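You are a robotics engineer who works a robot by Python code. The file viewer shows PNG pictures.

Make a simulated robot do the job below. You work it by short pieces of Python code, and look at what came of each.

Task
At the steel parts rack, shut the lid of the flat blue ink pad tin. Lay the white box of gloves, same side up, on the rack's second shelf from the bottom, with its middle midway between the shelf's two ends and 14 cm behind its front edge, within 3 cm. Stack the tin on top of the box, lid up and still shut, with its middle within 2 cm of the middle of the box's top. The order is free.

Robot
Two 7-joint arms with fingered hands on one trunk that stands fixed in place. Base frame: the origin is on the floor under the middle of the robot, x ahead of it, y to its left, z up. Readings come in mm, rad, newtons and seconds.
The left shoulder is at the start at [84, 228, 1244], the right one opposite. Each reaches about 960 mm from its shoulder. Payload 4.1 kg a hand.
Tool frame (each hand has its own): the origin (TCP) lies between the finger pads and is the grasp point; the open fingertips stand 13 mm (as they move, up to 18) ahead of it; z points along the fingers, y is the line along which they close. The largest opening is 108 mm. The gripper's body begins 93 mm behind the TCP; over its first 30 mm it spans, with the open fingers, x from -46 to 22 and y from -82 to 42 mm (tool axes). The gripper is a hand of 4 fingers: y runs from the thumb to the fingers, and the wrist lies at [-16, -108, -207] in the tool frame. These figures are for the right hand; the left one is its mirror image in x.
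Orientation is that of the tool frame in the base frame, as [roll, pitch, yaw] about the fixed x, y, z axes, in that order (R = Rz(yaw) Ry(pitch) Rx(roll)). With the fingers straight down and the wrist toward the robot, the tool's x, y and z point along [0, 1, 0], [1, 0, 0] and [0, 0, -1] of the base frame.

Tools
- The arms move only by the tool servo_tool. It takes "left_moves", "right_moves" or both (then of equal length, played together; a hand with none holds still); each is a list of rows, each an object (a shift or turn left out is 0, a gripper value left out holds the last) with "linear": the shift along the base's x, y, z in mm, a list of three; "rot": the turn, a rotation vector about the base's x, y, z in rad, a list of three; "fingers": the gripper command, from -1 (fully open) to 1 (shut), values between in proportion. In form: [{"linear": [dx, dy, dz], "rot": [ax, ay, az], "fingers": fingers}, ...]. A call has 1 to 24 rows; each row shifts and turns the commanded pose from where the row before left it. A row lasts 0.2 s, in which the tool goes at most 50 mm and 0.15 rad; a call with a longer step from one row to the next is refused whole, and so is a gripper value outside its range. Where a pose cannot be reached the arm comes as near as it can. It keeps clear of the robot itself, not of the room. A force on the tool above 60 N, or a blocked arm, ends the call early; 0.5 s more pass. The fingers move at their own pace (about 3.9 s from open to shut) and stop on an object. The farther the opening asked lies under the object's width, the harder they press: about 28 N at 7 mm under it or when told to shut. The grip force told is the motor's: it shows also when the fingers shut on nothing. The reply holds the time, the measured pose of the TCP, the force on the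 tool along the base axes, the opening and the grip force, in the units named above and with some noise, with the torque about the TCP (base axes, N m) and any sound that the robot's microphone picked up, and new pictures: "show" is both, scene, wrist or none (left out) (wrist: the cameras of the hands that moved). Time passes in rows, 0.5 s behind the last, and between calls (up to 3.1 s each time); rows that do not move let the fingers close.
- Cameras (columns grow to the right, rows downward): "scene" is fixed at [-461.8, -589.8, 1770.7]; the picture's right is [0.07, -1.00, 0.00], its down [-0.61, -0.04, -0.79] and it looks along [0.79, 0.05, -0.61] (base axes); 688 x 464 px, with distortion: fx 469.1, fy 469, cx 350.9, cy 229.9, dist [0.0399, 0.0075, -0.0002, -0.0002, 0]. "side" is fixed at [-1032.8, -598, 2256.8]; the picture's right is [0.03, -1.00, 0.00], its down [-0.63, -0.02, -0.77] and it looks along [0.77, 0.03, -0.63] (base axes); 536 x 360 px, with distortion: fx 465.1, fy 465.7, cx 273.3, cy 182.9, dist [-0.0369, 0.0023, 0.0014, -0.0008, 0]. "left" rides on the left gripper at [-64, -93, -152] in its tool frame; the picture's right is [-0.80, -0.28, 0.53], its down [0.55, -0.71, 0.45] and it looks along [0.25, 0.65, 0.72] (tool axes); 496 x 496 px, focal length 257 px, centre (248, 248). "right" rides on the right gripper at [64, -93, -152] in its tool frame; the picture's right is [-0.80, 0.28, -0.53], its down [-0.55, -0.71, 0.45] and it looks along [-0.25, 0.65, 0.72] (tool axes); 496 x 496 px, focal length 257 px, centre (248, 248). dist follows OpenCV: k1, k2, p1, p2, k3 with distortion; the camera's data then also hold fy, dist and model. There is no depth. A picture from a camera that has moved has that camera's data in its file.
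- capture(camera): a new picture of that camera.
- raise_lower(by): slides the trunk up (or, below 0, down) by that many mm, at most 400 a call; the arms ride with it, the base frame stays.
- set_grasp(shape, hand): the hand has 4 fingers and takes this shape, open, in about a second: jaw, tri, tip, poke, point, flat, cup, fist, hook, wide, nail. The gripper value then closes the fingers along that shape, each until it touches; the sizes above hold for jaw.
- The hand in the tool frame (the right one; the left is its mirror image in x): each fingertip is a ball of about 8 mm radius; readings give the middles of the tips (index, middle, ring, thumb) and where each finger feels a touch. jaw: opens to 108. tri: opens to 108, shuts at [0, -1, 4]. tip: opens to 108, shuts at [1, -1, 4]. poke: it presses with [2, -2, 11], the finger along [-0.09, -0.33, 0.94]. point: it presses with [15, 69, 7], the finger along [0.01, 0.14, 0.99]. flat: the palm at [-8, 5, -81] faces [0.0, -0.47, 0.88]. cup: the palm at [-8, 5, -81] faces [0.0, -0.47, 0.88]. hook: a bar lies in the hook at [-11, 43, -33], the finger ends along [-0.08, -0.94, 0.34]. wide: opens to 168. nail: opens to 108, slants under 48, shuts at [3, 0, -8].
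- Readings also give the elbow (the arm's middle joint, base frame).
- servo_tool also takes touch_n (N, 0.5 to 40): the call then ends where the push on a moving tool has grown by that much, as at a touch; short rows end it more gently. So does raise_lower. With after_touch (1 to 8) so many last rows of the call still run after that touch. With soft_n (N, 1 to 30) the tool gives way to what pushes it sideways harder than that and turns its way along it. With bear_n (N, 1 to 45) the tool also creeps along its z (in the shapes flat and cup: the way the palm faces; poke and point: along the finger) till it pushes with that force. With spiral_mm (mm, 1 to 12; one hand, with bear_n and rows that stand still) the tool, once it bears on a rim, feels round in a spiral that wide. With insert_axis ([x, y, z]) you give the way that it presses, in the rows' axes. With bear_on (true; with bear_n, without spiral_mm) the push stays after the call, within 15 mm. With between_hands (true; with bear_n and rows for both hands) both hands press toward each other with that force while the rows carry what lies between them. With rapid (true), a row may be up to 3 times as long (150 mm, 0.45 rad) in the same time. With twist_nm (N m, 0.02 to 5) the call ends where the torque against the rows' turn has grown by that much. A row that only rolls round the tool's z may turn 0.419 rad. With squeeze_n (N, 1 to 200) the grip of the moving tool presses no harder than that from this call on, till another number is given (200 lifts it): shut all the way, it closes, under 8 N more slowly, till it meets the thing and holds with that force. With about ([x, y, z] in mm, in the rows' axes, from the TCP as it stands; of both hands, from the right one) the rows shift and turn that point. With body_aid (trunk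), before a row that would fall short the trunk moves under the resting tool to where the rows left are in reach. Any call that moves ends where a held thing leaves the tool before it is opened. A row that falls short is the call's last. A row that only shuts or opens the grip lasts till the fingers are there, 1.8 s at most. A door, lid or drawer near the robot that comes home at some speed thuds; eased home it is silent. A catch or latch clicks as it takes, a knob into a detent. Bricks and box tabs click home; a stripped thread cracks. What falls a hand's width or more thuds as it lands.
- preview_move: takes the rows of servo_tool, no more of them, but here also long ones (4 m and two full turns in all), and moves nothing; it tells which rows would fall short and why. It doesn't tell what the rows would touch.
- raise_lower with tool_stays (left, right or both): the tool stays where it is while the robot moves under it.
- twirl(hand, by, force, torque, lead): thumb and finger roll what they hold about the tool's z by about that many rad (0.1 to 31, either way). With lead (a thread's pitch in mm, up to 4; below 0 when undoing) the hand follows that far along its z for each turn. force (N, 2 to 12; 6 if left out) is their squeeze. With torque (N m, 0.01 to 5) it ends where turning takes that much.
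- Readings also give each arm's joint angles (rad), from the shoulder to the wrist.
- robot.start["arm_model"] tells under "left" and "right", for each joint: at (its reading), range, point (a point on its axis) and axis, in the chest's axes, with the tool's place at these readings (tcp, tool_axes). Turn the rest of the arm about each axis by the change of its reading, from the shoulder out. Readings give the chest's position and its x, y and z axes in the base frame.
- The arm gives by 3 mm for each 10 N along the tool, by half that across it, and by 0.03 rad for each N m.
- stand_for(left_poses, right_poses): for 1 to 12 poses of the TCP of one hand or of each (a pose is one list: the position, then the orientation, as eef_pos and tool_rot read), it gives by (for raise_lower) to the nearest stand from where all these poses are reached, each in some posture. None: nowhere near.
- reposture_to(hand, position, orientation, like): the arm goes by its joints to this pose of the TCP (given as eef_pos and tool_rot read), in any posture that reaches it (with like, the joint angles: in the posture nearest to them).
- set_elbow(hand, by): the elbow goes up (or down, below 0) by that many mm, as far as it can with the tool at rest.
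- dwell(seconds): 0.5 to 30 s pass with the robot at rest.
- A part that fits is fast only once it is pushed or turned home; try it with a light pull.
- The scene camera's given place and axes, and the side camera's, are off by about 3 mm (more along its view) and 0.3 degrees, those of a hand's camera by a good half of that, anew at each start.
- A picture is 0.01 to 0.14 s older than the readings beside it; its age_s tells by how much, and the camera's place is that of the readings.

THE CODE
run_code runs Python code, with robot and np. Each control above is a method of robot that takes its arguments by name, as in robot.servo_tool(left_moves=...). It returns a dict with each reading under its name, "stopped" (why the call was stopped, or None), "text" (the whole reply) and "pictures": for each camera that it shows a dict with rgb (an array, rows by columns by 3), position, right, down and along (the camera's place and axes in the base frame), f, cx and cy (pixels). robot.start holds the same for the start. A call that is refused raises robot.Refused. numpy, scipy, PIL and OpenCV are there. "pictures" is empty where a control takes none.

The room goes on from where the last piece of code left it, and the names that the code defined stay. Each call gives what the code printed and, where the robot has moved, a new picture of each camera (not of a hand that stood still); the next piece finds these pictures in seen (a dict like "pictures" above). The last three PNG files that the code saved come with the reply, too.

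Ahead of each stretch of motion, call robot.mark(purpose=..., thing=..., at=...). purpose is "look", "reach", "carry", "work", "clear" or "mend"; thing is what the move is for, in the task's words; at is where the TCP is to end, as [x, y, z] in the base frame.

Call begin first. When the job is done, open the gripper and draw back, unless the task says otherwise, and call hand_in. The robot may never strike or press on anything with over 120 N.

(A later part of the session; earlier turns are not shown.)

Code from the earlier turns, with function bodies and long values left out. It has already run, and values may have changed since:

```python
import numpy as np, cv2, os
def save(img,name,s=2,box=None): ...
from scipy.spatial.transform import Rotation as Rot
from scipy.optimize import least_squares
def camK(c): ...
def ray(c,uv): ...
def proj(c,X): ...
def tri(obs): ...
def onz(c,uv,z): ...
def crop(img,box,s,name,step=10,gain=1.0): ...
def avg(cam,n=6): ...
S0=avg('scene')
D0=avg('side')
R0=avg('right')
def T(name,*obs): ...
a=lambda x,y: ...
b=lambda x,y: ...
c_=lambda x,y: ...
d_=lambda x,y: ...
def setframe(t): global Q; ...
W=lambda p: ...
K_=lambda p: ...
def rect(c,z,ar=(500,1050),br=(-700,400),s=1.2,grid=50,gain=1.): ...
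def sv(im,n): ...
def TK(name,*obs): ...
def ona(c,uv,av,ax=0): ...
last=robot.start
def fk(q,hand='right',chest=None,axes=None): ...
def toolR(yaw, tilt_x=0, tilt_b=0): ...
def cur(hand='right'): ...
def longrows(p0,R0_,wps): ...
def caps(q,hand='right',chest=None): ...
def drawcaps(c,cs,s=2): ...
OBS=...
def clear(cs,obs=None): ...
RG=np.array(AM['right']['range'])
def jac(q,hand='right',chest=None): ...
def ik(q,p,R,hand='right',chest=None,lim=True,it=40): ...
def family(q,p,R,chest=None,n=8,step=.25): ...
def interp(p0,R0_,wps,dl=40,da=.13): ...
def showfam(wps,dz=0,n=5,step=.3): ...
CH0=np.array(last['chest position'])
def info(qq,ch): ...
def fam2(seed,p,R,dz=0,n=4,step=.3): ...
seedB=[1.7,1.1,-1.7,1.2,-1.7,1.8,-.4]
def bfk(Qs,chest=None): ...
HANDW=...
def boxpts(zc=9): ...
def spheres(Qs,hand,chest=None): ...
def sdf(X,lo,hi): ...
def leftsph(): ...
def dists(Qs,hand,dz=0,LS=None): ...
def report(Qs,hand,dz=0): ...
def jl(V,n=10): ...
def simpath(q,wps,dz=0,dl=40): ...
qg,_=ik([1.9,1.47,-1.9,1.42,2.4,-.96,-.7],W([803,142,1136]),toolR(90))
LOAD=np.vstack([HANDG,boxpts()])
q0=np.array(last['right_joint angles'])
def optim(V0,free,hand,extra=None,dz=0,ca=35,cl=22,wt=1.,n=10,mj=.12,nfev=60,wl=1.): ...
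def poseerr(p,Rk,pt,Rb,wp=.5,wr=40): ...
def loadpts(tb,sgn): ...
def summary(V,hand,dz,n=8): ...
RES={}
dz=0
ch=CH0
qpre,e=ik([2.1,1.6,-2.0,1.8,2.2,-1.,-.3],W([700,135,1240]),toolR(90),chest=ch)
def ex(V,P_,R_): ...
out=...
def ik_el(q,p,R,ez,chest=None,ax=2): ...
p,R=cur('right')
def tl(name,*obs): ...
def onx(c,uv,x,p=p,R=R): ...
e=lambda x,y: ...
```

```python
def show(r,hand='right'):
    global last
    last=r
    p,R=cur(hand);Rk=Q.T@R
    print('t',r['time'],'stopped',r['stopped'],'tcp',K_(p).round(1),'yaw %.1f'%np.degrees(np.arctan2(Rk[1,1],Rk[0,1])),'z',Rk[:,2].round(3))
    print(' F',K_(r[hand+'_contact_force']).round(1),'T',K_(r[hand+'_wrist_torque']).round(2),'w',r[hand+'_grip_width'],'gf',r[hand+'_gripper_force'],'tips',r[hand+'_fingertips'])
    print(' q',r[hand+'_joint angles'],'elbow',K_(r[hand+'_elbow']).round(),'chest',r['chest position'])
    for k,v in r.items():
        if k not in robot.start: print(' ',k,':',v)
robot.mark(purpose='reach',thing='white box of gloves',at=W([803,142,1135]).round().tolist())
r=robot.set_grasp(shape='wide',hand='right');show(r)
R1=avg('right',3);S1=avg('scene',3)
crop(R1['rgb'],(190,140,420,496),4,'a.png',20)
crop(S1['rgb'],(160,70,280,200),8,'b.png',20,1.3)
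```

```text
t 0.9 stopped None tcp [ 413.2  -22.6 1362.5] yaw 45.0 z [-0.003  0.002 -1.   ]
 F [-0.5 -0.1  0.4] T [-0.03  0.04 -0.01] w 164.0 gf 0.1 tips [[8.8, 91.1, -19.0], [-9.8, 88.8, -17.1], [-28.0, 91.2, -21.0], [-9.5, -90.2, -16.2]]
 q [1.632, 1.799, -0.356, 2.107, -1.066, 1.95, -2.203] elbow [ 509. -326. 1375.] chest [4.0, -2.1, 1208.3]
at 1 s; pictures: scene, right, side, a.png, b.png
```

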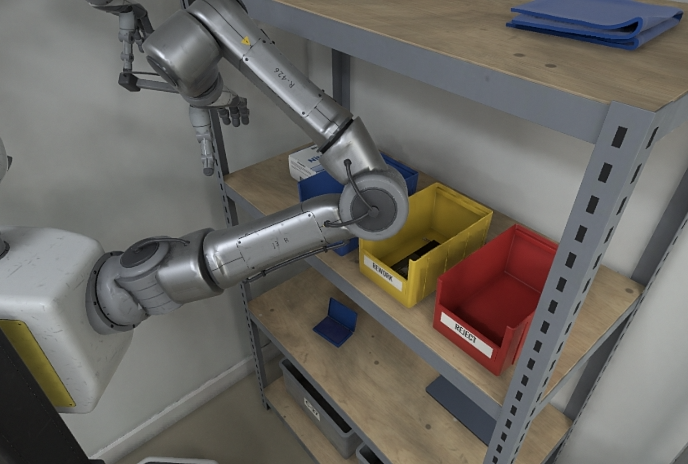

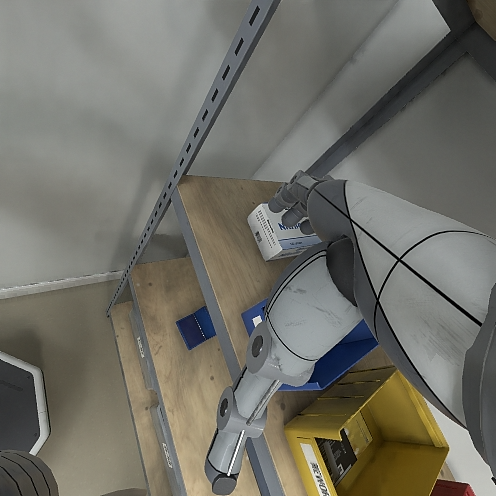

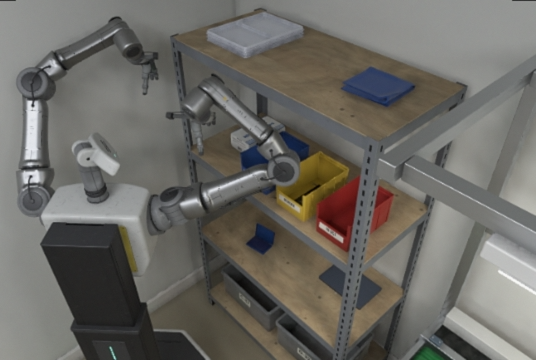

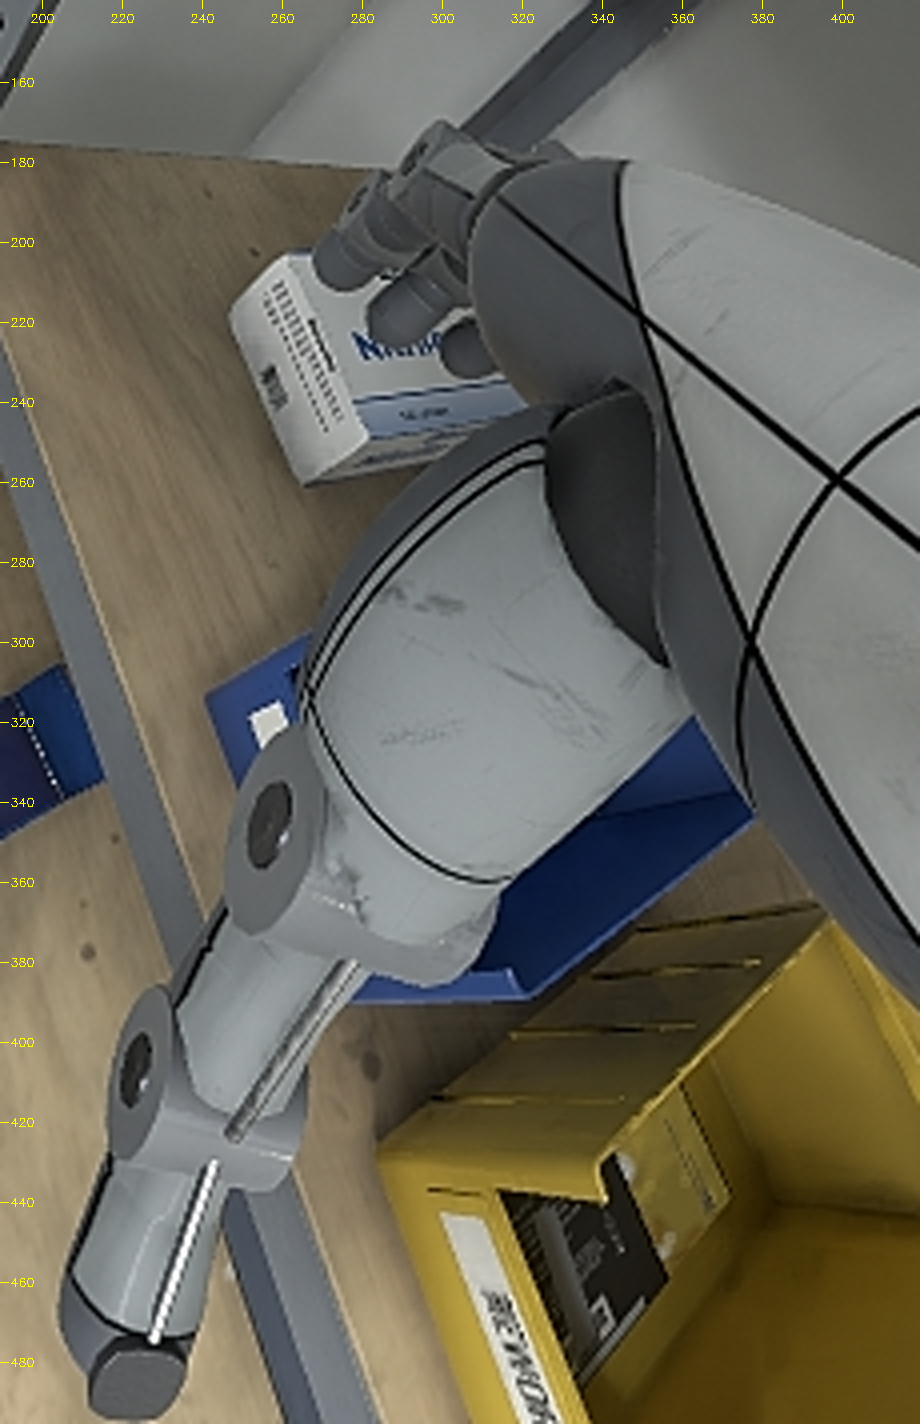

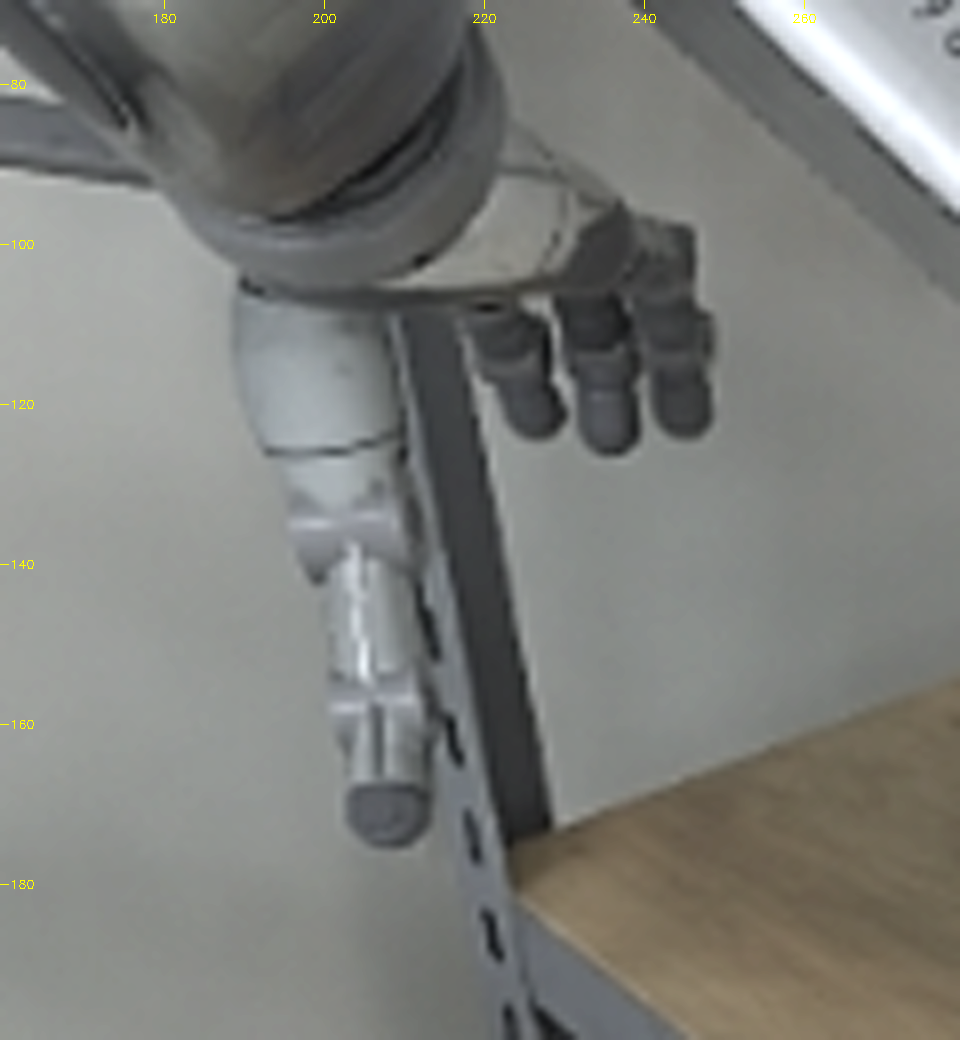

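```python
g=lambda x,y:(190+(x+.5)/4-.5,140+(y+.5)/4-.5)
TK('box FR top',(S0,(315.5,172.3)),(D0,(248.5,145.5)),(R1,g(362,441)))
TK('N',(S0,(310,160)),(R1,g(366,346)))
TK('band',(S0,(310,168)),(R1,g(347,403)))
TK('barcode',(D0,(239,148)),(R1,g(273,388)))
HANDW=np.array([[-9,-90,-16,10],[-8,-68,-40,13],[-7,-48,-60,16],[9,91,-18,10],[-28,91,-21,10],[12,66,-58,13],[-34,66,-58,13],[-13,0,-105,40],[-14,-45,-135,42],[64,-96,-158,20],[30,-90,-160,15]],float)
q0=np.array(last['right_joint angles'])
WP=[(W([450,50,1270]),toolR(5,0,5)),(W([540,120,1200]),toolR(-40,4,10)),(W([690,138,1175]),toolR(-70,10,15)),(W([770,142,1165]),toolR(-86,6,15)),(W([812,142,1147]),toolR(-90,3,15))]
OBS['box']=([698,82,1093],[908,202,1161])
report(simpath(q0,WP),HANDW)
p0,Rc=cur()
print(robot.preview_move(right_moves=longrows(p0,Rc,WP))['text'])
```

```text
box FR top [ 697.7   83.9 1157.8] [ 0.6  1.  -1.7 -0.5  0.6 -0.2]
N [ 717.5  133.6 1168.2] [ 0.2 -0.4 -0.3  0.2]
band [ 693.4  104.6 1163.2] [-0.4  0.8  0.6 -0.4]
barcode [ 700.   142.5 1108.5] [-0.2  0.5  0.3 -0.2]
[ 1.63  1.8  -0.36  2.11 -1.07  1.95 -2.2 ] tcp [ 408.  -23. 1365.] el [ 506. -324. 1374.] yaw 45 tilt 0  fore-top 40
[ 1.72  1.77 -0.47  2.17 -1.13  1.96 -2.07] tcp [ 415.  -11. 1349.] el [ 511. -315. 1379.] yaw 38 tilt 0  fore-top 42
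[ 1.84  1.75 -0.63  2.22 -1.19  1.97 -1.93] tcp [ 422.    1. 1333.] el [ 514. -305. 1387.] yaw 31 tilt 1  fore-top 44
[ 1.97  1.72 -0.82  2.27 -1.24  1.97 -1.79] tcp [ 429.   13. 1317.] el [ 516. -294. 1397.] yaw 25 tilt 2  fore-top 42
[ 2.09  1.68 -1.01  2.31 -1.29  1.97 -1.64] tcp [ 436.   26. 1302.] el [ 518. -281. 1411.] yaw 18 tilt 3  fore-top 39
[ 2.2   1.63 -1.2   2.33 -1.34  1.97 -1.48] tcp [ 443.   38. 1286.] el [ 518. -265. 1426.] yaw 11 tilt 4  fore-top 36
[ 2.27  1.57 -1.36  2.35 -1.37  1.97 -1.32] tcp [ 450.   50. 1270.] el [ 519. -245. 1441.] yaw 5 tilt 4  fore-top 33
[ 2.29  1.53 -1.45  2.33 -1.41  1.97 -1.21] tcp [ 463.   60. 1260.] el [ 520. -231. 1448.] yaw -1 tilt 5  fore-top 30
[ 2.29  1.49 -1.54  2.3  -1.44  1.96 -1.1 ] tcp [ 476.   70. 1250.] el [ 522. -216. 1454.] yaw -7 tilt 5  elbow-top 25
[ 2.26  1.44 -1.58  2.27 -1.46  1.97 -1.  ] tcp [ 489.   80. 1240.] el [ 528. -199. 1455.] yaw -14 tilt 5  elbow-top 20
[ 2.25  1.4  -1.64  2.23 -1.48  1.97 -0.9 ] tcp [ 501.   90. 1230.] el [ 531. -184. 1458.] yaw -20 tilt 6  elbow-top 15
[ 2.23  1.36 -1.69  2.18 -1.48  1.97 -0.8 ] tcp [ 514.  100. 1220.] el [ 534. -167. 1458.] yaw -27 tilt 6  elbow-top 12
[ 2.19  1.32 -1.72  2.12 -1.49  1.97 -0.71] tcp [ 527.  110. 1210.] el [ 539. -151. 1456.] yaw -33 tilt 6  elbow-top 11
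[ 2.16  1.29 -1.74  2.06 -1.48  1.97 -0.62] tcp [ 540.  120. 1200.] el [ 544. -136. 1452.] yaw -39 tilt 7  elbow-top 12
[ 2.13  1.3  -1.77  1.98 -1.52  1.96 -0.61] tcp [ 570.  124. 1195.] el [ 548. -140. 1444.] yaw -45 tilt 8  elbow-top 18
[ 2.1   1.31 -1.79  1.9  -1.54  1.94 -0.59] tcp [ 600.  127. 1190.] el [ 553. -141. 1437.] yaw -51 tilt 10  elbow-top 24
[ 2.07  1.31 -1.8   1.81 -1.56  1.92 -0.57] tcp [ 630.  131. 1185.] el [ 557. -139. 1430.] yaw -57 tilt 11  elbow-top 30
[ 2.04  1.3  -1.81  1.71 -1.57  1.9  -0.55] tcp [ 660.  134. 1180.] el [ 561. -136. 1423.] yaw -62 tilt 13  hand-blue 31
[ 2.01  1.29 -1.82  1.61 -1.57  1.88 -0.53] tcp [ 690.  138. 1175.] el [ 565. -130. 1417.] yaw -68 tilt 14  hand-box 28
[ 1.98  1.25 -1.84  1.49 -1.57  1.88 -0.52] tcp [ 717.  139. 1172.] el [ 569. -116. 1412.] yaw -73 tilt 15  wrist-postL 26
[ 1.95  1.21 -1.85  1.36 -1.57  1.89 -0.52] tcp [ 743.  141. 1168.] el [ 572. -101. 1406.] yaw -79 tilt 15  hand-box 26
[ 1.92  1.17 -1.86  1.22 -1.57  1.89 -0.52] tcp [ 770.  142. 1165.] el [ 575.  -82. 1398.] yaw -84 tilt 15  hand-box 25
[ 1.89  1.13 -1.88  1.12 -1.58  1.89 -0.55] tcp [ 791.  142. 1156.] el [ 578.  -67. 1390.] yaw -86 tilt 15  hand-box 21
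[ 1.86  1.08 -1.89  1.   -1.59  1.89 -0.59] tcp [ 812.  142. 1147.] el [ 581.  -49. 1379.] yaw -89 tilt 15  hand-box 13
every row is in reach
right fingertips at the last pose, as now bent (base frame): [[611.0, -541.0, 1164.0], [600.0, -527.0, 1156.0], [585.0, -515.0, 1157.0], [724.0, -398.0, 1165.0]]
at 1 s; pictures: scene, side
```

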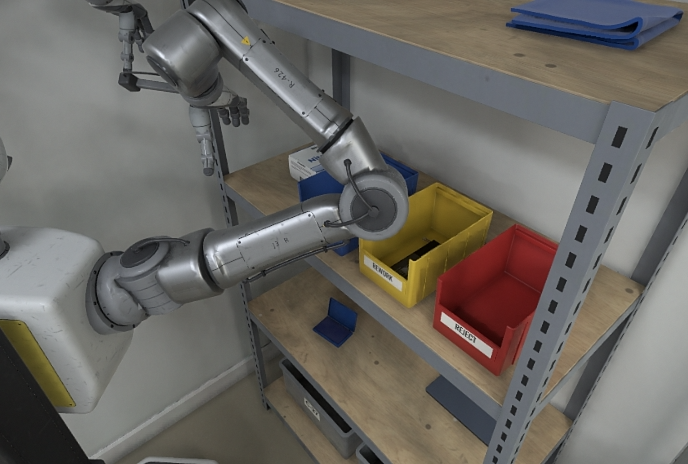

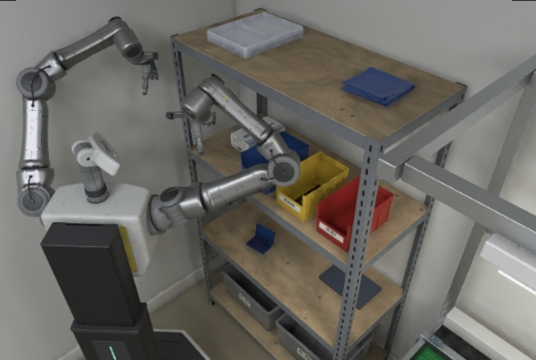

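```python
def TR(yaw,lean=0,tb=0):
    # lean: tool z leans toward +b ; tb: toward +a
    return Q@Rot.from_euler('x',lean,degrees=True).as_matrix()@Q.T@toolR(yaw,0,tb)
print(K_(TR(0,20)[:,2]))
WP=[(W([480,60,1240]),TR(15,15,5)),(W([600,120,1185]),TR(-30,18,10)),(W([700,140,1180]),TR(-68,18,15)),(W([775,143,1168]),TR(-88,10,15)),(W([812,142,1147]),TR(-90,3,15))]
report(simpath(q0,WP),HANDW)
print(robot.preview_move(right_moves=longrows(p0,Rc,WP))['text'])
```

```text
[ 0.     0.342 -0.94 ]
[ 1.63  1.8  -0.36  2.11 -1.07  1.95 -2.2 ] tcp [ 408.  -23. 1365.] el [ 506. -324. 1374.] yaw 45 tilt 0  fore-top 40
[ 1.53  1.88 -0.36  2.18 -1.12  1.82 -2.13] tcp [ 423.   -7. 1340.] el [ 488. -346. 1370.] yaw 38 tilt 3  fore-top 55
[ 1.47  1.93 -0.39  2.26 -1.19  1.72 -2.02] tcp [ 437.   10. 1315.] el [ 477. -357. 1369.] yaw 32 tilt 6  fore-top 67
[ 1.43  1.92 -0.42  2.33 -1.29  1.66 -1.87] tcp [ 451.   27. 1290.] el [ 480. -355. 1368.] yaw 26 tilt 9  fore-top 75
[ 1.4   1.87 -0.44  2.39 -1.4   1.66 -1.68] tcp [ 466.   43. 1265.] el [ 496. -341. 1364.] yaw 19 tilt 12  hand-blue 77
[ 1.38  1.79 -0.48  2.44 -1.52  1.71 -1.49] tcp [ 480.   60. 1240.] el [ 518. -319. 1356.] yaw 13 tilt 15  hand-blue 59
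[ 1.38  1.72 -0.52  2.42 -1.59  1.79 -1.38] tcp [ 497.   69. 1232.] el [ 536. -297. 1349.] yaw 6 tilt 16  hand-blue 49
[ 1.38  1.66 -0.56  2.4  -1.65  1.86 -1.27] tcp [ 514.   77. 1224.] el [ 551. -277. 1343.] yaw 0 tilt 17  elbow-yellow 41
[ 1.38  1.6  -0.61  2.36 -1.71  1.93 -1.18] tcp [ 531.   86. 1216.] el [ 562. -259. 1336.] yaw -6 tilt 18  elbow-yellow 31
[ 1.47  1.58 -0.77  2.32 -1.75  1.93 -1.08] tcp [ 549.   94. 1209.] el [ 565. -249. 1343.] yaw -12 tilt 18  hand-blue 34
[ 1.46  1.54 -0.81  2.27 -1.79  1.97 -0.99] tcp [ 566.  103. 1201.] el [ 574. -233. 1337.] yaw -18 tilt 19  elbow-yellow 28
[ 1.52  1.51 -0.93  2.21 -1.81  1.97 -0.9 ] tcp [ 583.  111. 1193.] el [ 576. -221. 1341.] yaw -25 tilt 19  hand-blue 28
[ 1.56  1.48 -1.03  2.15 -1.82  1.97 -0.82] tcp [ 600.  120. 1185.] el [ 579. -209. 1345.] yaw -31 tilt 20  hand-blue 30
[ 1.6   1.47 -1.11  2.08 -1.82  1.97 -0.75] tcp [ 617.  123. 1184.] el [ 580. -202. 1349.] yaw -37 tilt 21  hand-blue 30
[ 1.63  1.45 -1.18  2.01 -1.81  1.96 -0.69] tcp [ 633.  127. 1183.] el [ 581. -195. 1353.] yaw -43 tilt 21  hand-box 29
[ 1.66  1.43 -1.23  1.93 -1.79  1.96 -0.63] tcp [ 650.  130. 1183.] el [ 582. -187. 1356.] yaw -49 tilt 22  hand-box 28
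[ 1.68  1.41 -1.28  1.84 -1.78  1.96 -0.57] tcp [ 667.  133. 1182.] el [ 583. -178. 1359.] yaw -55 tilt 22  hand-box 27
[ 1.67  1.39 -1.29  1.76 -1.77  1.98 -0.52] tcp [ 683.  137. 1181.] el [ 586. -168. 1356.] yaw -62 tilt 22  hand-box 26
[ 1.69  1.36 -1.33  1.67 -1.75  1.98 -0.47] tcp [ 700.  140. 1180.] el [ 588. -158. 1357.] yaw -68 tilt 23  hand-box 24
[ 1.72  1.32 -1.42  1.53 -1.73  1.97 -0.46] tcp [ 725.  141. 1176.] el [ 588. -141. 1362.] yaw -74 tilt 21  hand-box 24
[ 1.75  1.27 -1.5   1.38 -1.7   1.97 -0.46] tcp [ 750.  142. 1172.] el [ 589. -121. 1365.] yaw -81 tilt 19  hand-box 24
[ 1.78  1.2  -1.58  1.21 -1.67  1.98 -0.47] tcp [ 775.  143. 1168.] el [ 589.  -96. 1367.] yaw -88 tilt 17  hand-box 22
[ 1.78  1.15 -1.64  1.11 -1.69  1.97 -0.53] tcp [ 793.  142. 1157.] el [ 589.  -76. 1364.] yaw -89 tilt 16  hand-box 21
[ 1.77  1.09 -1.68  1.   -1.72  1.97 -0.59] tcp [ 812.  142. 1147.] el [ 589.  -54. 1358.] yaw -90 tilt 15  hand-box 13
every row is in reach
right fingertips at the last pose, as now bent (base frame): [[610.0, -540.0, 1164.0], [599.0, -526.0, 1156.0], [584.0, -514.0, 1156.0], [725.0, -399.0, 1166.0]]
at 1 s; pictures: scene, side
```

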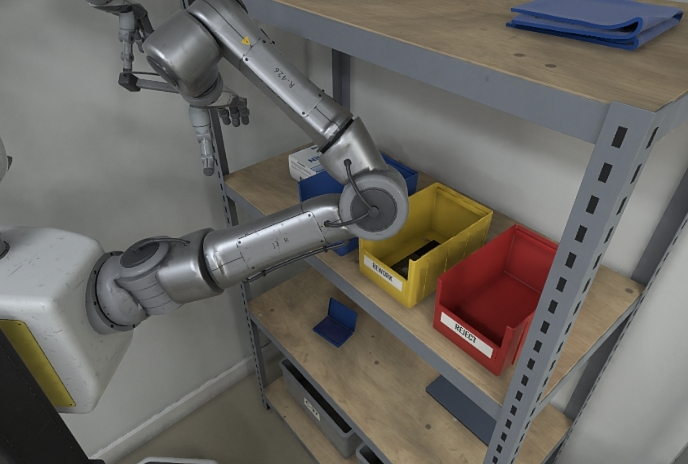

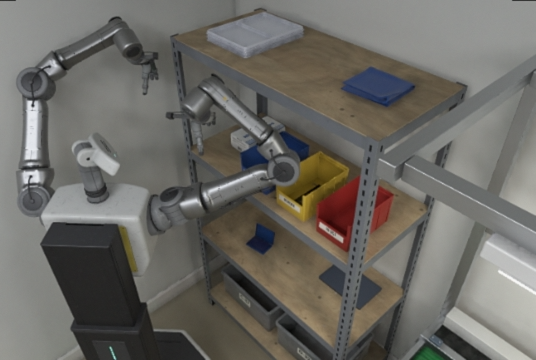

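```python
from scipy.interpolate import PchipInterpolator
def smooth(p0,R0_,wps,dl=35,da=.12):
    Ps=np.array([p0]+[w[0] for w in wps]);Rs=[R0_]+[w[1] for w in wps]
    qs=np.array([Rot.from_matrix(R).as_quat() for R in Rs])
    for i in range(1,len(qs)):
        if qs[i]@qs[i-1]<0:qs[i]*=-1
    s=np.r_[0,np.cumsum([max(1e-3,np.linalg.norm(Ps[i+1]-Ps[i])/dl,Rot.from_matrix(Rs[i+1]@Rs[i].T).magnitude()/da) for i in range(len(wps))])]
    fp=PchipInterpolator(s,K_(Ps));fq=PchipInterpolator(s,qs)
    u=np.linspace(0,s[-1],300);Pp=fp(u);Rr=Rot.from_quat(fq(u))
    c=np.r_[0,np.cumsum(np.maximum(np.linalg.norm(np.diff(Pp,axis=0),axis=1)/dl,(Rr[1:]*Rr[:-1].inv()).magnitude()/da)+1e-9)]
    n=max(1,int(np.ceil(c[-1])));uu=np.interp(np.linspace(0,c[-1],n+1)[1:],c,u)
    return [(W(fp(x)),Rot.from_quat(fq(x)).as_matrix()) for x in uu]
def plan(wps,dl=35,da=.12):
    p0,Rc=cur();return smooth(p0,Rc,wps,dl,da)
def simrows(path,q=None):
    q=np.array(last['right_joint angles'] if q is None else q);out=[q]
    for p,R in path:q,e=ik(q,p,R);out.append(q)
    return np.array(out)
def go(wps,dl=35,da=.12,fingers=None,path=None,**kw):
    p0,Rc=cur();path=path or smooth(p0,Rc,wps,dl,da);rows=longrows(p0,Rc,path)
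    if fingers is not None:
        for i,row in enumerate(rows):row['fingers']=float(fingers(i,len(rows)) if callable(fingers) else fingers)
    r=robot.servo_tool(right_moves=rows,**kw);print(len(rows),'rows');show(r);return r
WP=[(W([480,60,1245]),TR(15,12,5)),(W([530,90,1215]),TR(-6,13,7))]
sim=simrows(plan(WP));report(sim[-3:],HANDW)
r=go(WP)
report([last['right_joint angles']],HANDW)
```

```text
[ 1.43  1.61 -0.56  2.4  -1.62  1.92 -1.34] tcp [ 501.   75. 1229.] el [ 558. -262. 1344.] yaw 4 tilt 14  elbow-yellow 42
[ 1.53  1.6  -0.74  2.38 -1.67  1.93 -1.23] tcp [ 515.   83. 1220.] el [ 559. -253. 1353.] yaw -1 tilt 14  hand-blue 46
[ 1.63  1.58 -0.91  2.34 -1.69  1.93 -1.14] tcp [ 530.   90. 1215.] el [ 560. -244. 1363.] yaw -7 tilt 14  hand-blue 41
9 rows
t 3.8 stopped None tcp [ 527.6   90.  1215.9] yaw -7.7 z [ 0.126  0.218 -0.968]
 F [-0.1 -0.2 -0.7] T [-0.04 -0.    0.02] w 165.9 gf 0.0 tips [[8.8, 91.1, -19.0], [-9.8, 92.2, -18.6], [-28.4, 91.5, -23.1], [-9.5, -90.2, -16.2]]
 q [1.604, 1.559, -0.845, 2.349, -1.681, 1.977, -1.127] elbow [ 563. -238. 1359.] chest [4.7, -2.2, 1208.1]
  right joints allow a turn about the tool's z of : [4.712, -1.222]
[ 1.6   1.56 -0.84  2.35 -1.68  1.98 -1.13] tcp [ 524.   89. 1219.] el [ 565. -236. 1360.] yaw -7 tilt 14  hand-blue 41
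at 4 s; pictures: scene, right, side
```

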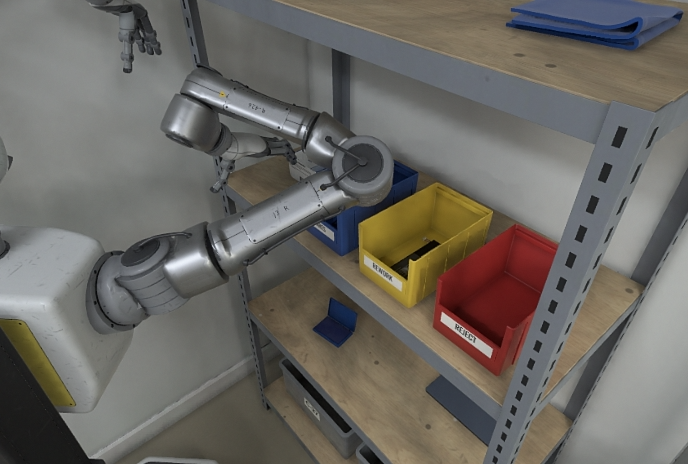

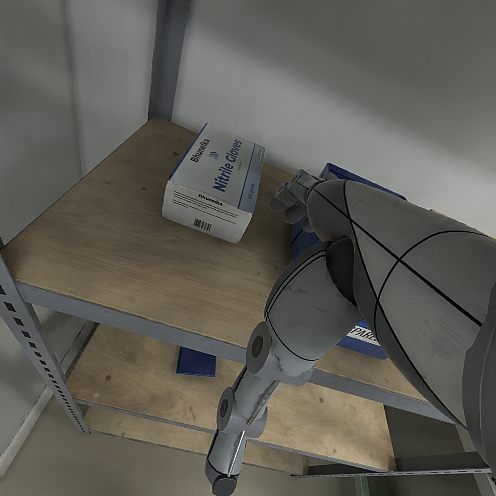

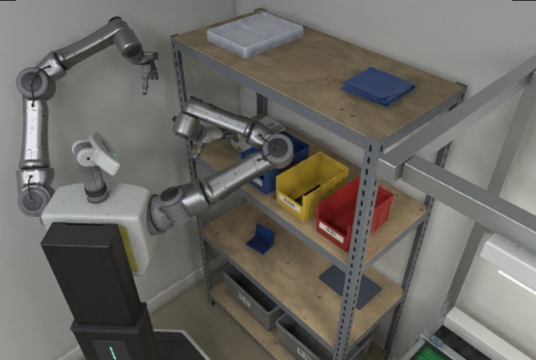

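```python
R2=avg('right',4);S2=avg('scene',4)
crop(R2['rgb'],(150,110,280,255),8,'a.png',10,1.2)
sv(np.hstack([rect(R2,1162,(650,950),(30,260),3,20),rect(R1,1162,(650,950),(30,260),3,20)]),'b.png')
sv(rect(R2,1093,(500,1020),(-100,360),2,50),'c.png')
```

```text
at 4 s; pictures: a.png, b.png, c.png
```

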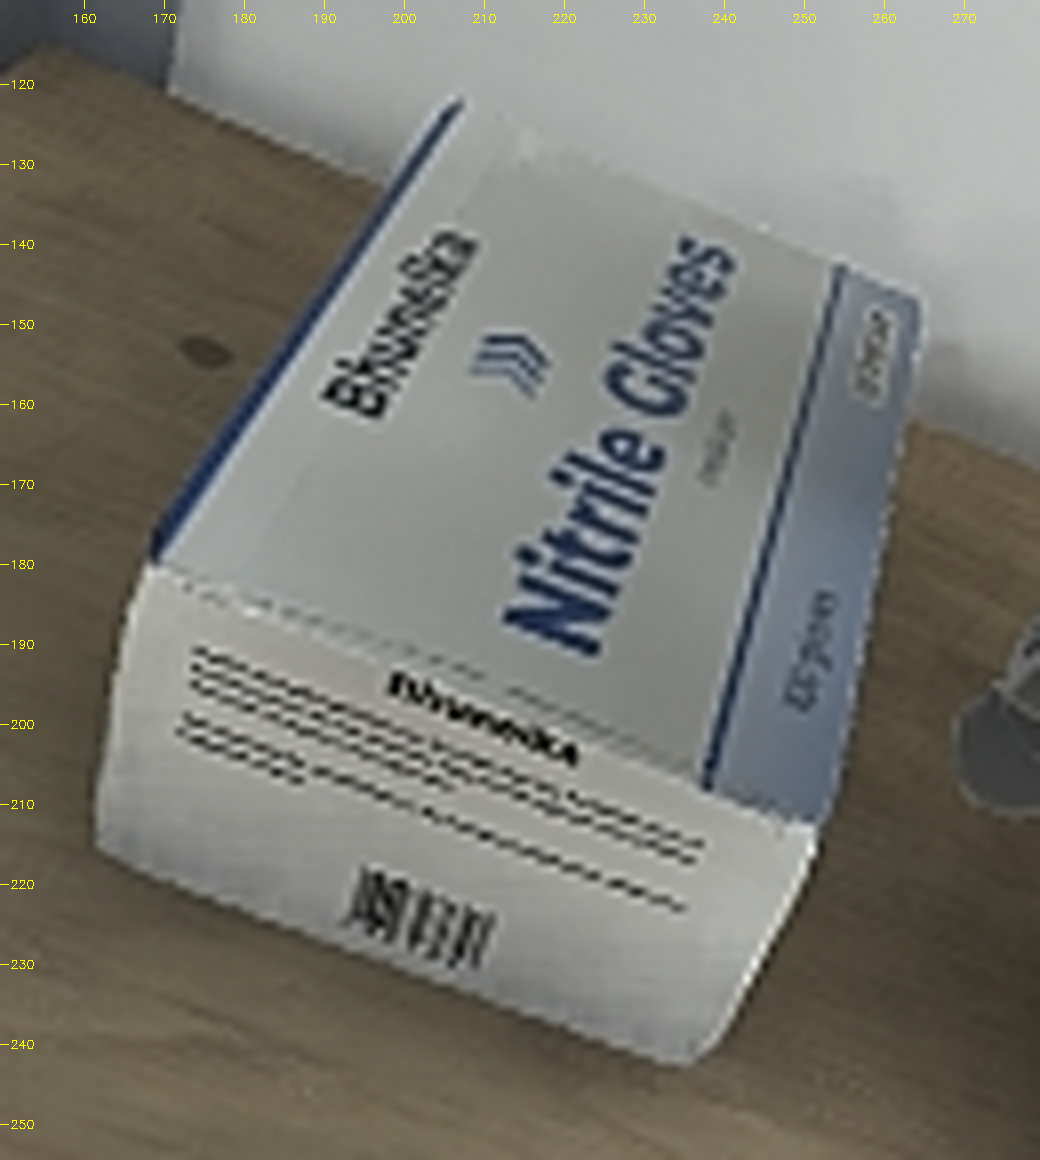

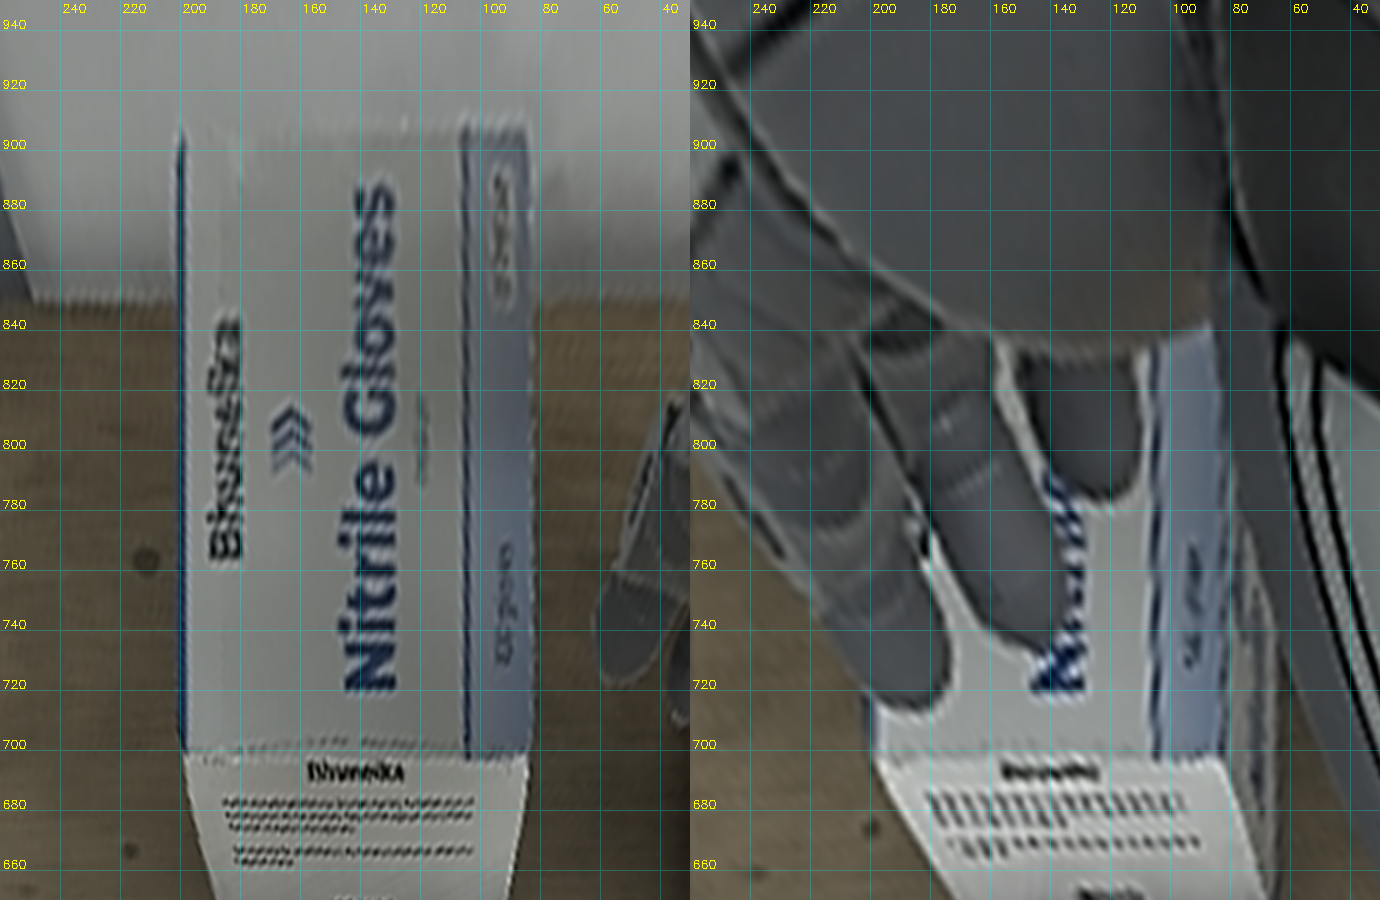

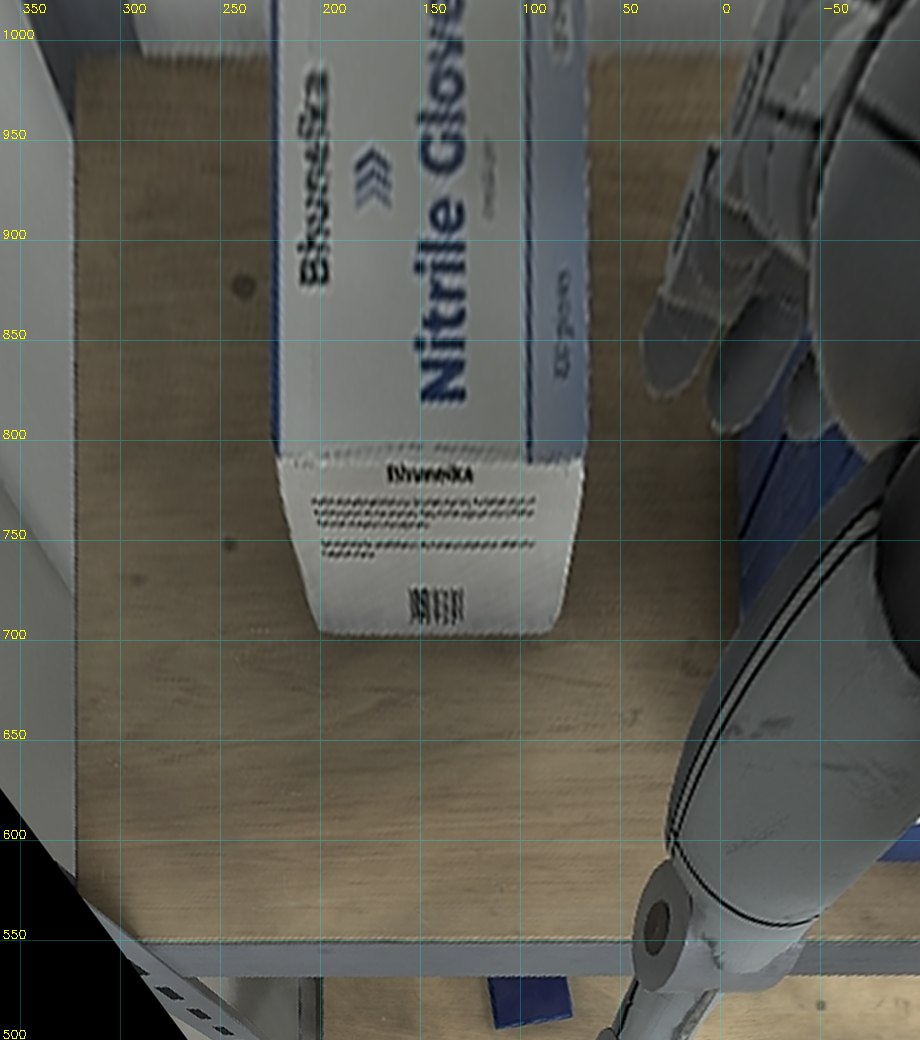

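```python
def worst(Qs,hand,dz=0,lim=60):
    D,nm,on,pts,Rt=dists(Qs,hand,dz);o=[]
    for n in dict.fromkeys(nm):
        sel=[j for j,k in enumerate(nm) if k==n]
        for k,ob in enumerate(on):
            m=D[:,sel,k].min(1)
            if m.min()<lim:o.append((int(m.min()),n,ob,'row %d'%m.argmin()))
    print(sorted(o));print('margins',np.minimum(Qs-RG[:,0],RG[:,1]-Qs).min(0).round(2))
WP=[(W([610,125,1190]),TR(-33,13,10)),(W([705,138,1180]),TR(-66,14,13)),(W([775,142,1170]),TR(-86,9,13)),(W([810,141.5,1156]),TR(-90,3,13))]
sim=simrows(plan(WP,30,.11));report(sim,HANDW);worst(sim,HANDW)
p0,Rc=cur();print(robot.preview_move(right_moves=longrows(p0,Rc,plan(WP,30,.11)))['text'])
```

```text
[ 1.6   1.56 -0.84  2.35 -1.68  1.98 -1.13] tcp [ 524.   89. 1219.] el [ 565. -236. 1360.] yaw -7 tilt 14  hand-blue 41
[ 1.64  1.53 -0.97  2.29 -1.73  1.98 -1.05] tcp [ 547.  100. 1208.] el [ 569. -224. 1362.] yaw -13 tilt 14  hand-blue 40
[ 1.69  1.5  -1.09  2.23 -1.76  1.97 -0.97] tcp [ 566.  110. 1201.] el [ 571. -212. 1366.] yaw -20 tilt 15  hand-blue 41
[ 1.72  1.48 -1.18  2.16 -1.78  1.97 -0.9 ] tcp [ 585.  118. 1195.] el [ 573. -201. 1370.] yaw -26 tilt 15  hand-blue 40
[ 1.74  1.45 -1.26  2.08 -1.79  1.97 -0.84] tcp [ 605.  124. 1191.] el [ 575. -191. 1372.] yaw -32 tilt 16  hand-blue 39
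[ 1.76  1.43 -1.31  2.01 -1.79  1.97 -0.78] tcp [ 623.  128. 1188.] el [ 577. -184. 1373.] yaw -38 tilt 16  hand-box 37
[ 1.77  1.42 -1.35  1.93 -1.78  1.97 -0.72] tcp [ 641.  131. 1186.] el [ 578. -177. 1373.] yaw -44 tilt 17  hand-box 34
[ 1.75  1.4  -1.36  1.86 -1.77  1.98 -0.67] tcp [ 657.  133. 1185.] el [ 581. -171. 1370.] yaw -50 tilt 18  hand-box 31
[ 1.75  1.38 -1.38  1.77 -1.76  1.98 -0.62] tcp [ 675.  135. 1183.] el [ 582. -164. 1370.] yaw -56 tilt 18  hand-box 30
[ 1.76  1.36 -1.41  1.68 -1.74  1.97 -0.58] tcp [ 693.  137. 1181.] el [ 584. -155. 1369.] yaw -62 tilt 18  hand-box 29
[ 1.77  1.33 -1.46  1.58 -1.73  1.97 -0.55] tcp [ 713.  139. 1179.] el [ 585. -144. 1370.] yaw -69 tilt 18  hand-box 28
[ 1.78  1.29 -1.52  1.46 -1.7   1.97 -0.52] tcp [ 733.  140. 1177.] el [ 586. -129. 1372.] yaw -75 tilt 18  hand-box 27
[ 1.8   1.24 -1.58  1.32 -1.67  1.97 -0.51] tcp [ 754.  142. 1174.] el [ 587. -111. 1374.] yaw -81 tilt 17  hand-box 26
[ 1.8   1.18 -1.64  1.15 -1.65  1.98 -0.55] tcp [ 782.  142. 1168.] el [ 587.  -86. 1372.] yaw -87 tilt 15  hand-box 24
[ 1.81  1.08 -1.74  0.97 -1.66  1.97 -0.63] tcp [ 810.  141. 1156.] el [ 586.  -50. 1367.] yaw -90 tilt 13  hand-box 21
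[(21, 'hand', 'box', 'row 14'), (33, 'hand', 'blue', 'row 9'), (42, 'wrist', 'postL', 'row 11'), (54, 'elbow', 'yellow', 'row 0'), (56, 'elbow', 'blue', 'row 14')]
margins [1.16 1.01 0.82 0.16 1.08 0.03 1.87]
every row is in reach
right fingertips at the last pose, as now bent (base frame): [[610.0, -541.0, 1171.0], [597.0, -529.0, 1167.0], [583.0, -516.0, 1167.0], [725.0, -400.0, 1174.0]]
at 4 s; pictures: scene, side
```

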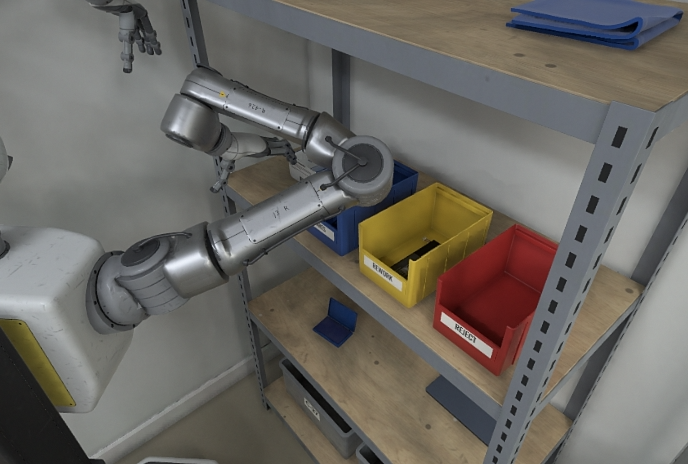

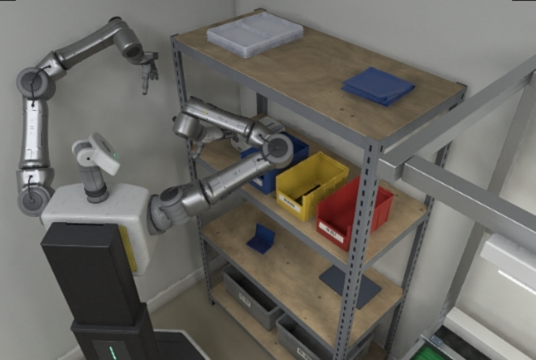

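```python
r=go(WP,30,.11,fingers=lambda i,n:-0.72 if i>=n-2 else -1)
report([last['right_joint angles']],HANDW)
R3=avg('right',3);S3=avg('scene',3)
save(R3['rgb'],'a.png',2)
crop(S3['rgb'],(240,60,400,220),6,'b.png',20,1.3)
```

```text
14 rows
t 7.2 stopped None tcp [ 809.8  140.9 1156.4] yaw -90.0 z [ 0.225  0.053 -0.973]
 F [0.1 0.5 0.2] T [ 0.01  0.   -0.01] w 147.9 gf 12.1 tips [[9.4, 81.3, -8.3], [-9.7, 80.9, -9.0], [-28.1, 80.5, -11.4], [-10.1, -79.7, -8.4]]
 q [1.915, 1.08, -1.965, 0.995, -1.513, 1.888, -0.614] elbow [ 572.  -49. 1391.] chest [5.0, -2.6, 1207.6]
  right joints allow a turn about the tool's z of : [3.665, -2.443]
[ 1.92  1.08 -1.96  1.   -1.51  1.89 -0.61] tcp [ 806.  139. 1160.] el [ 576.  -50. 1392.] yaw -89 tilt 13  hand-box 21
at 7 s; pictures: scene, right, side, a.png, b.png
```

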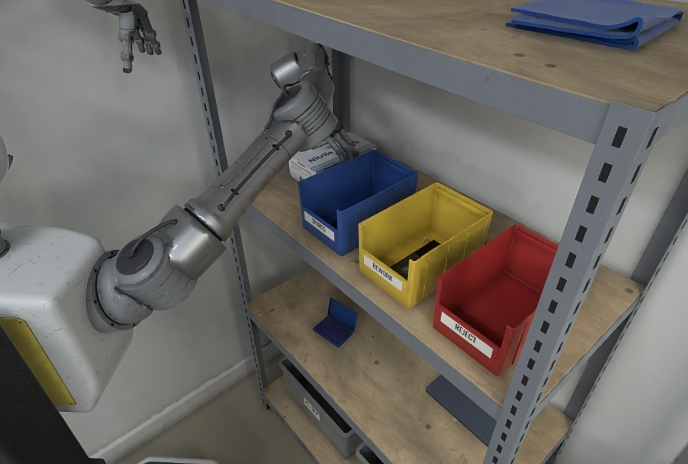

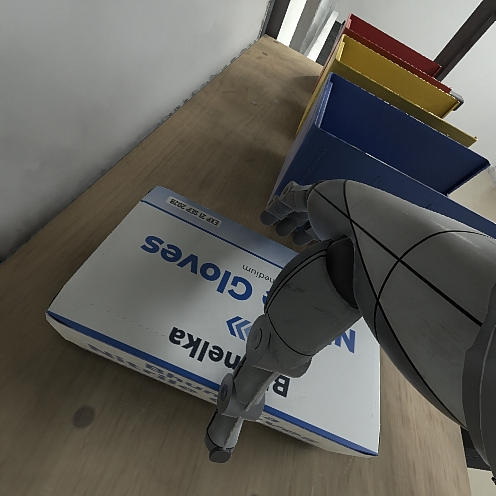

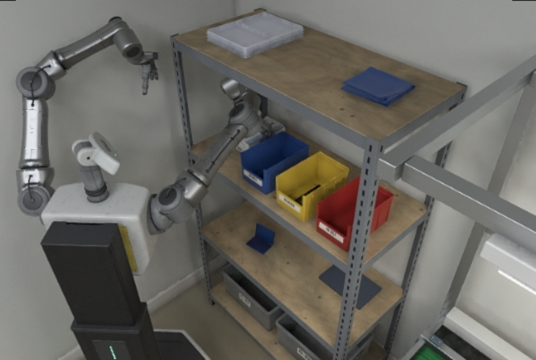

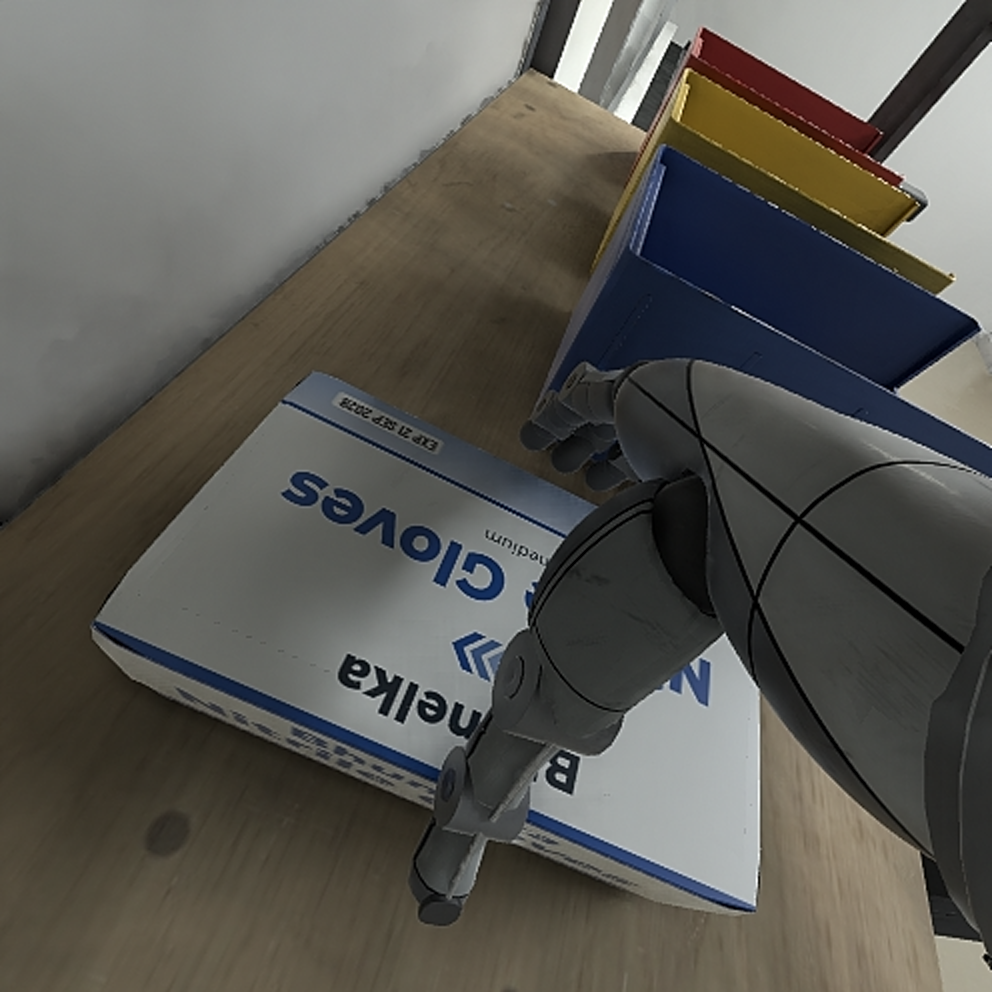

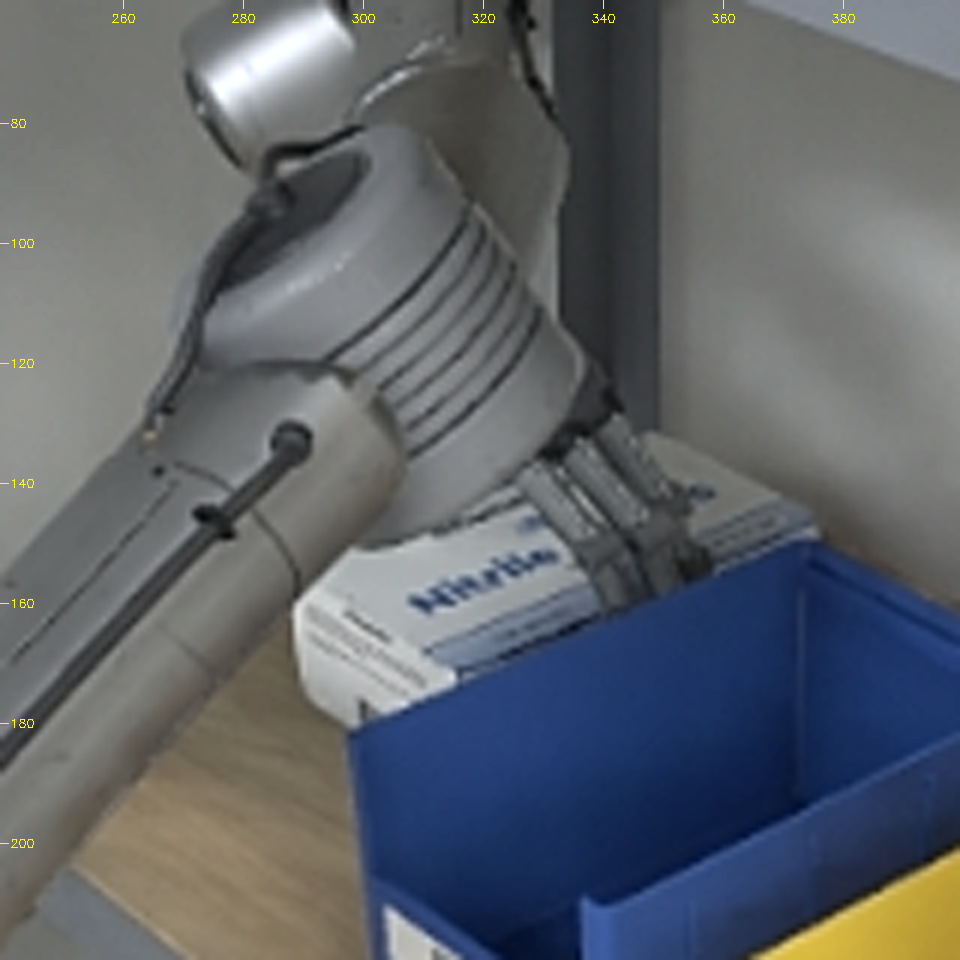

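```python
h=lambda x,y:((x+.5)/2-.5,(y+.5)/2-.5)
TK('band far',(R2,(254.7,142.5)),(R3,h(282,400)))
TK('BL',(R2,(207,122)),(R3,h(94,625)))
TK('FL',(R2,(168.7,179.7)),(R3,h(754,910)))
TK('BR',(R2,(264.3,147.3)),(R3,h(314,372)))
TK('N top',(R2,(212.5,187.3)),(R3,h(709,706)))
TK('knot',(R2,(175.3,153.5)),(R3,h(167,833)))
p,R=cur()
print('thumb IP',onx(R3,h(450,783),3,p,R),'MCP',onx(R3,h(513,677),8,p,R),'index DIP',onx(R3,h(544,407),17,p,R),'PIP',onx(R3,h(572,380),18,p,R),'tip',onx(R3,h(537,433),9,p,R))
for t in last['right_fingertips']:print(K_(p+R@np.array(t)))
```

```text
band far [ 911.6  103.8 1161.7] [ 0.9 -0.3 -0.1  0.4]
BL [ 909.3  198.8 1160.8] [ 0.9 -0.  -0.   0.2]
FL [ 701.   198.3 1161. ] [ 0.4  0.1 -0.   0.1]
BR [ 909.6   83.8 1161.4] [ 0.7 -0.3 -0.1  0.3]
N top [ 720.9  143.9 1161.8] [ 0.8 -0.  -0.1  0.4]
knot [ 873.7  236.4 1095.3] [ 0.6  0.1 -0.   0.2]
thumb IP [  3.    -63.334 -23.449] MCP [  8.    -43.001 -48.778] index DIP [ 17.     74.572 -28.077] PIP [ 18.     71.428 -48.062] tip [  9.     80.064 -10.513]
[ 817.06    59.122 1162.189]
[ 798.293   59.719 1158.593]
[ 779.826   60.218 1156.808]
[ 798.052  220.12  1166.614]
at 7 s; pictures: none, as the robot has not moved
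```

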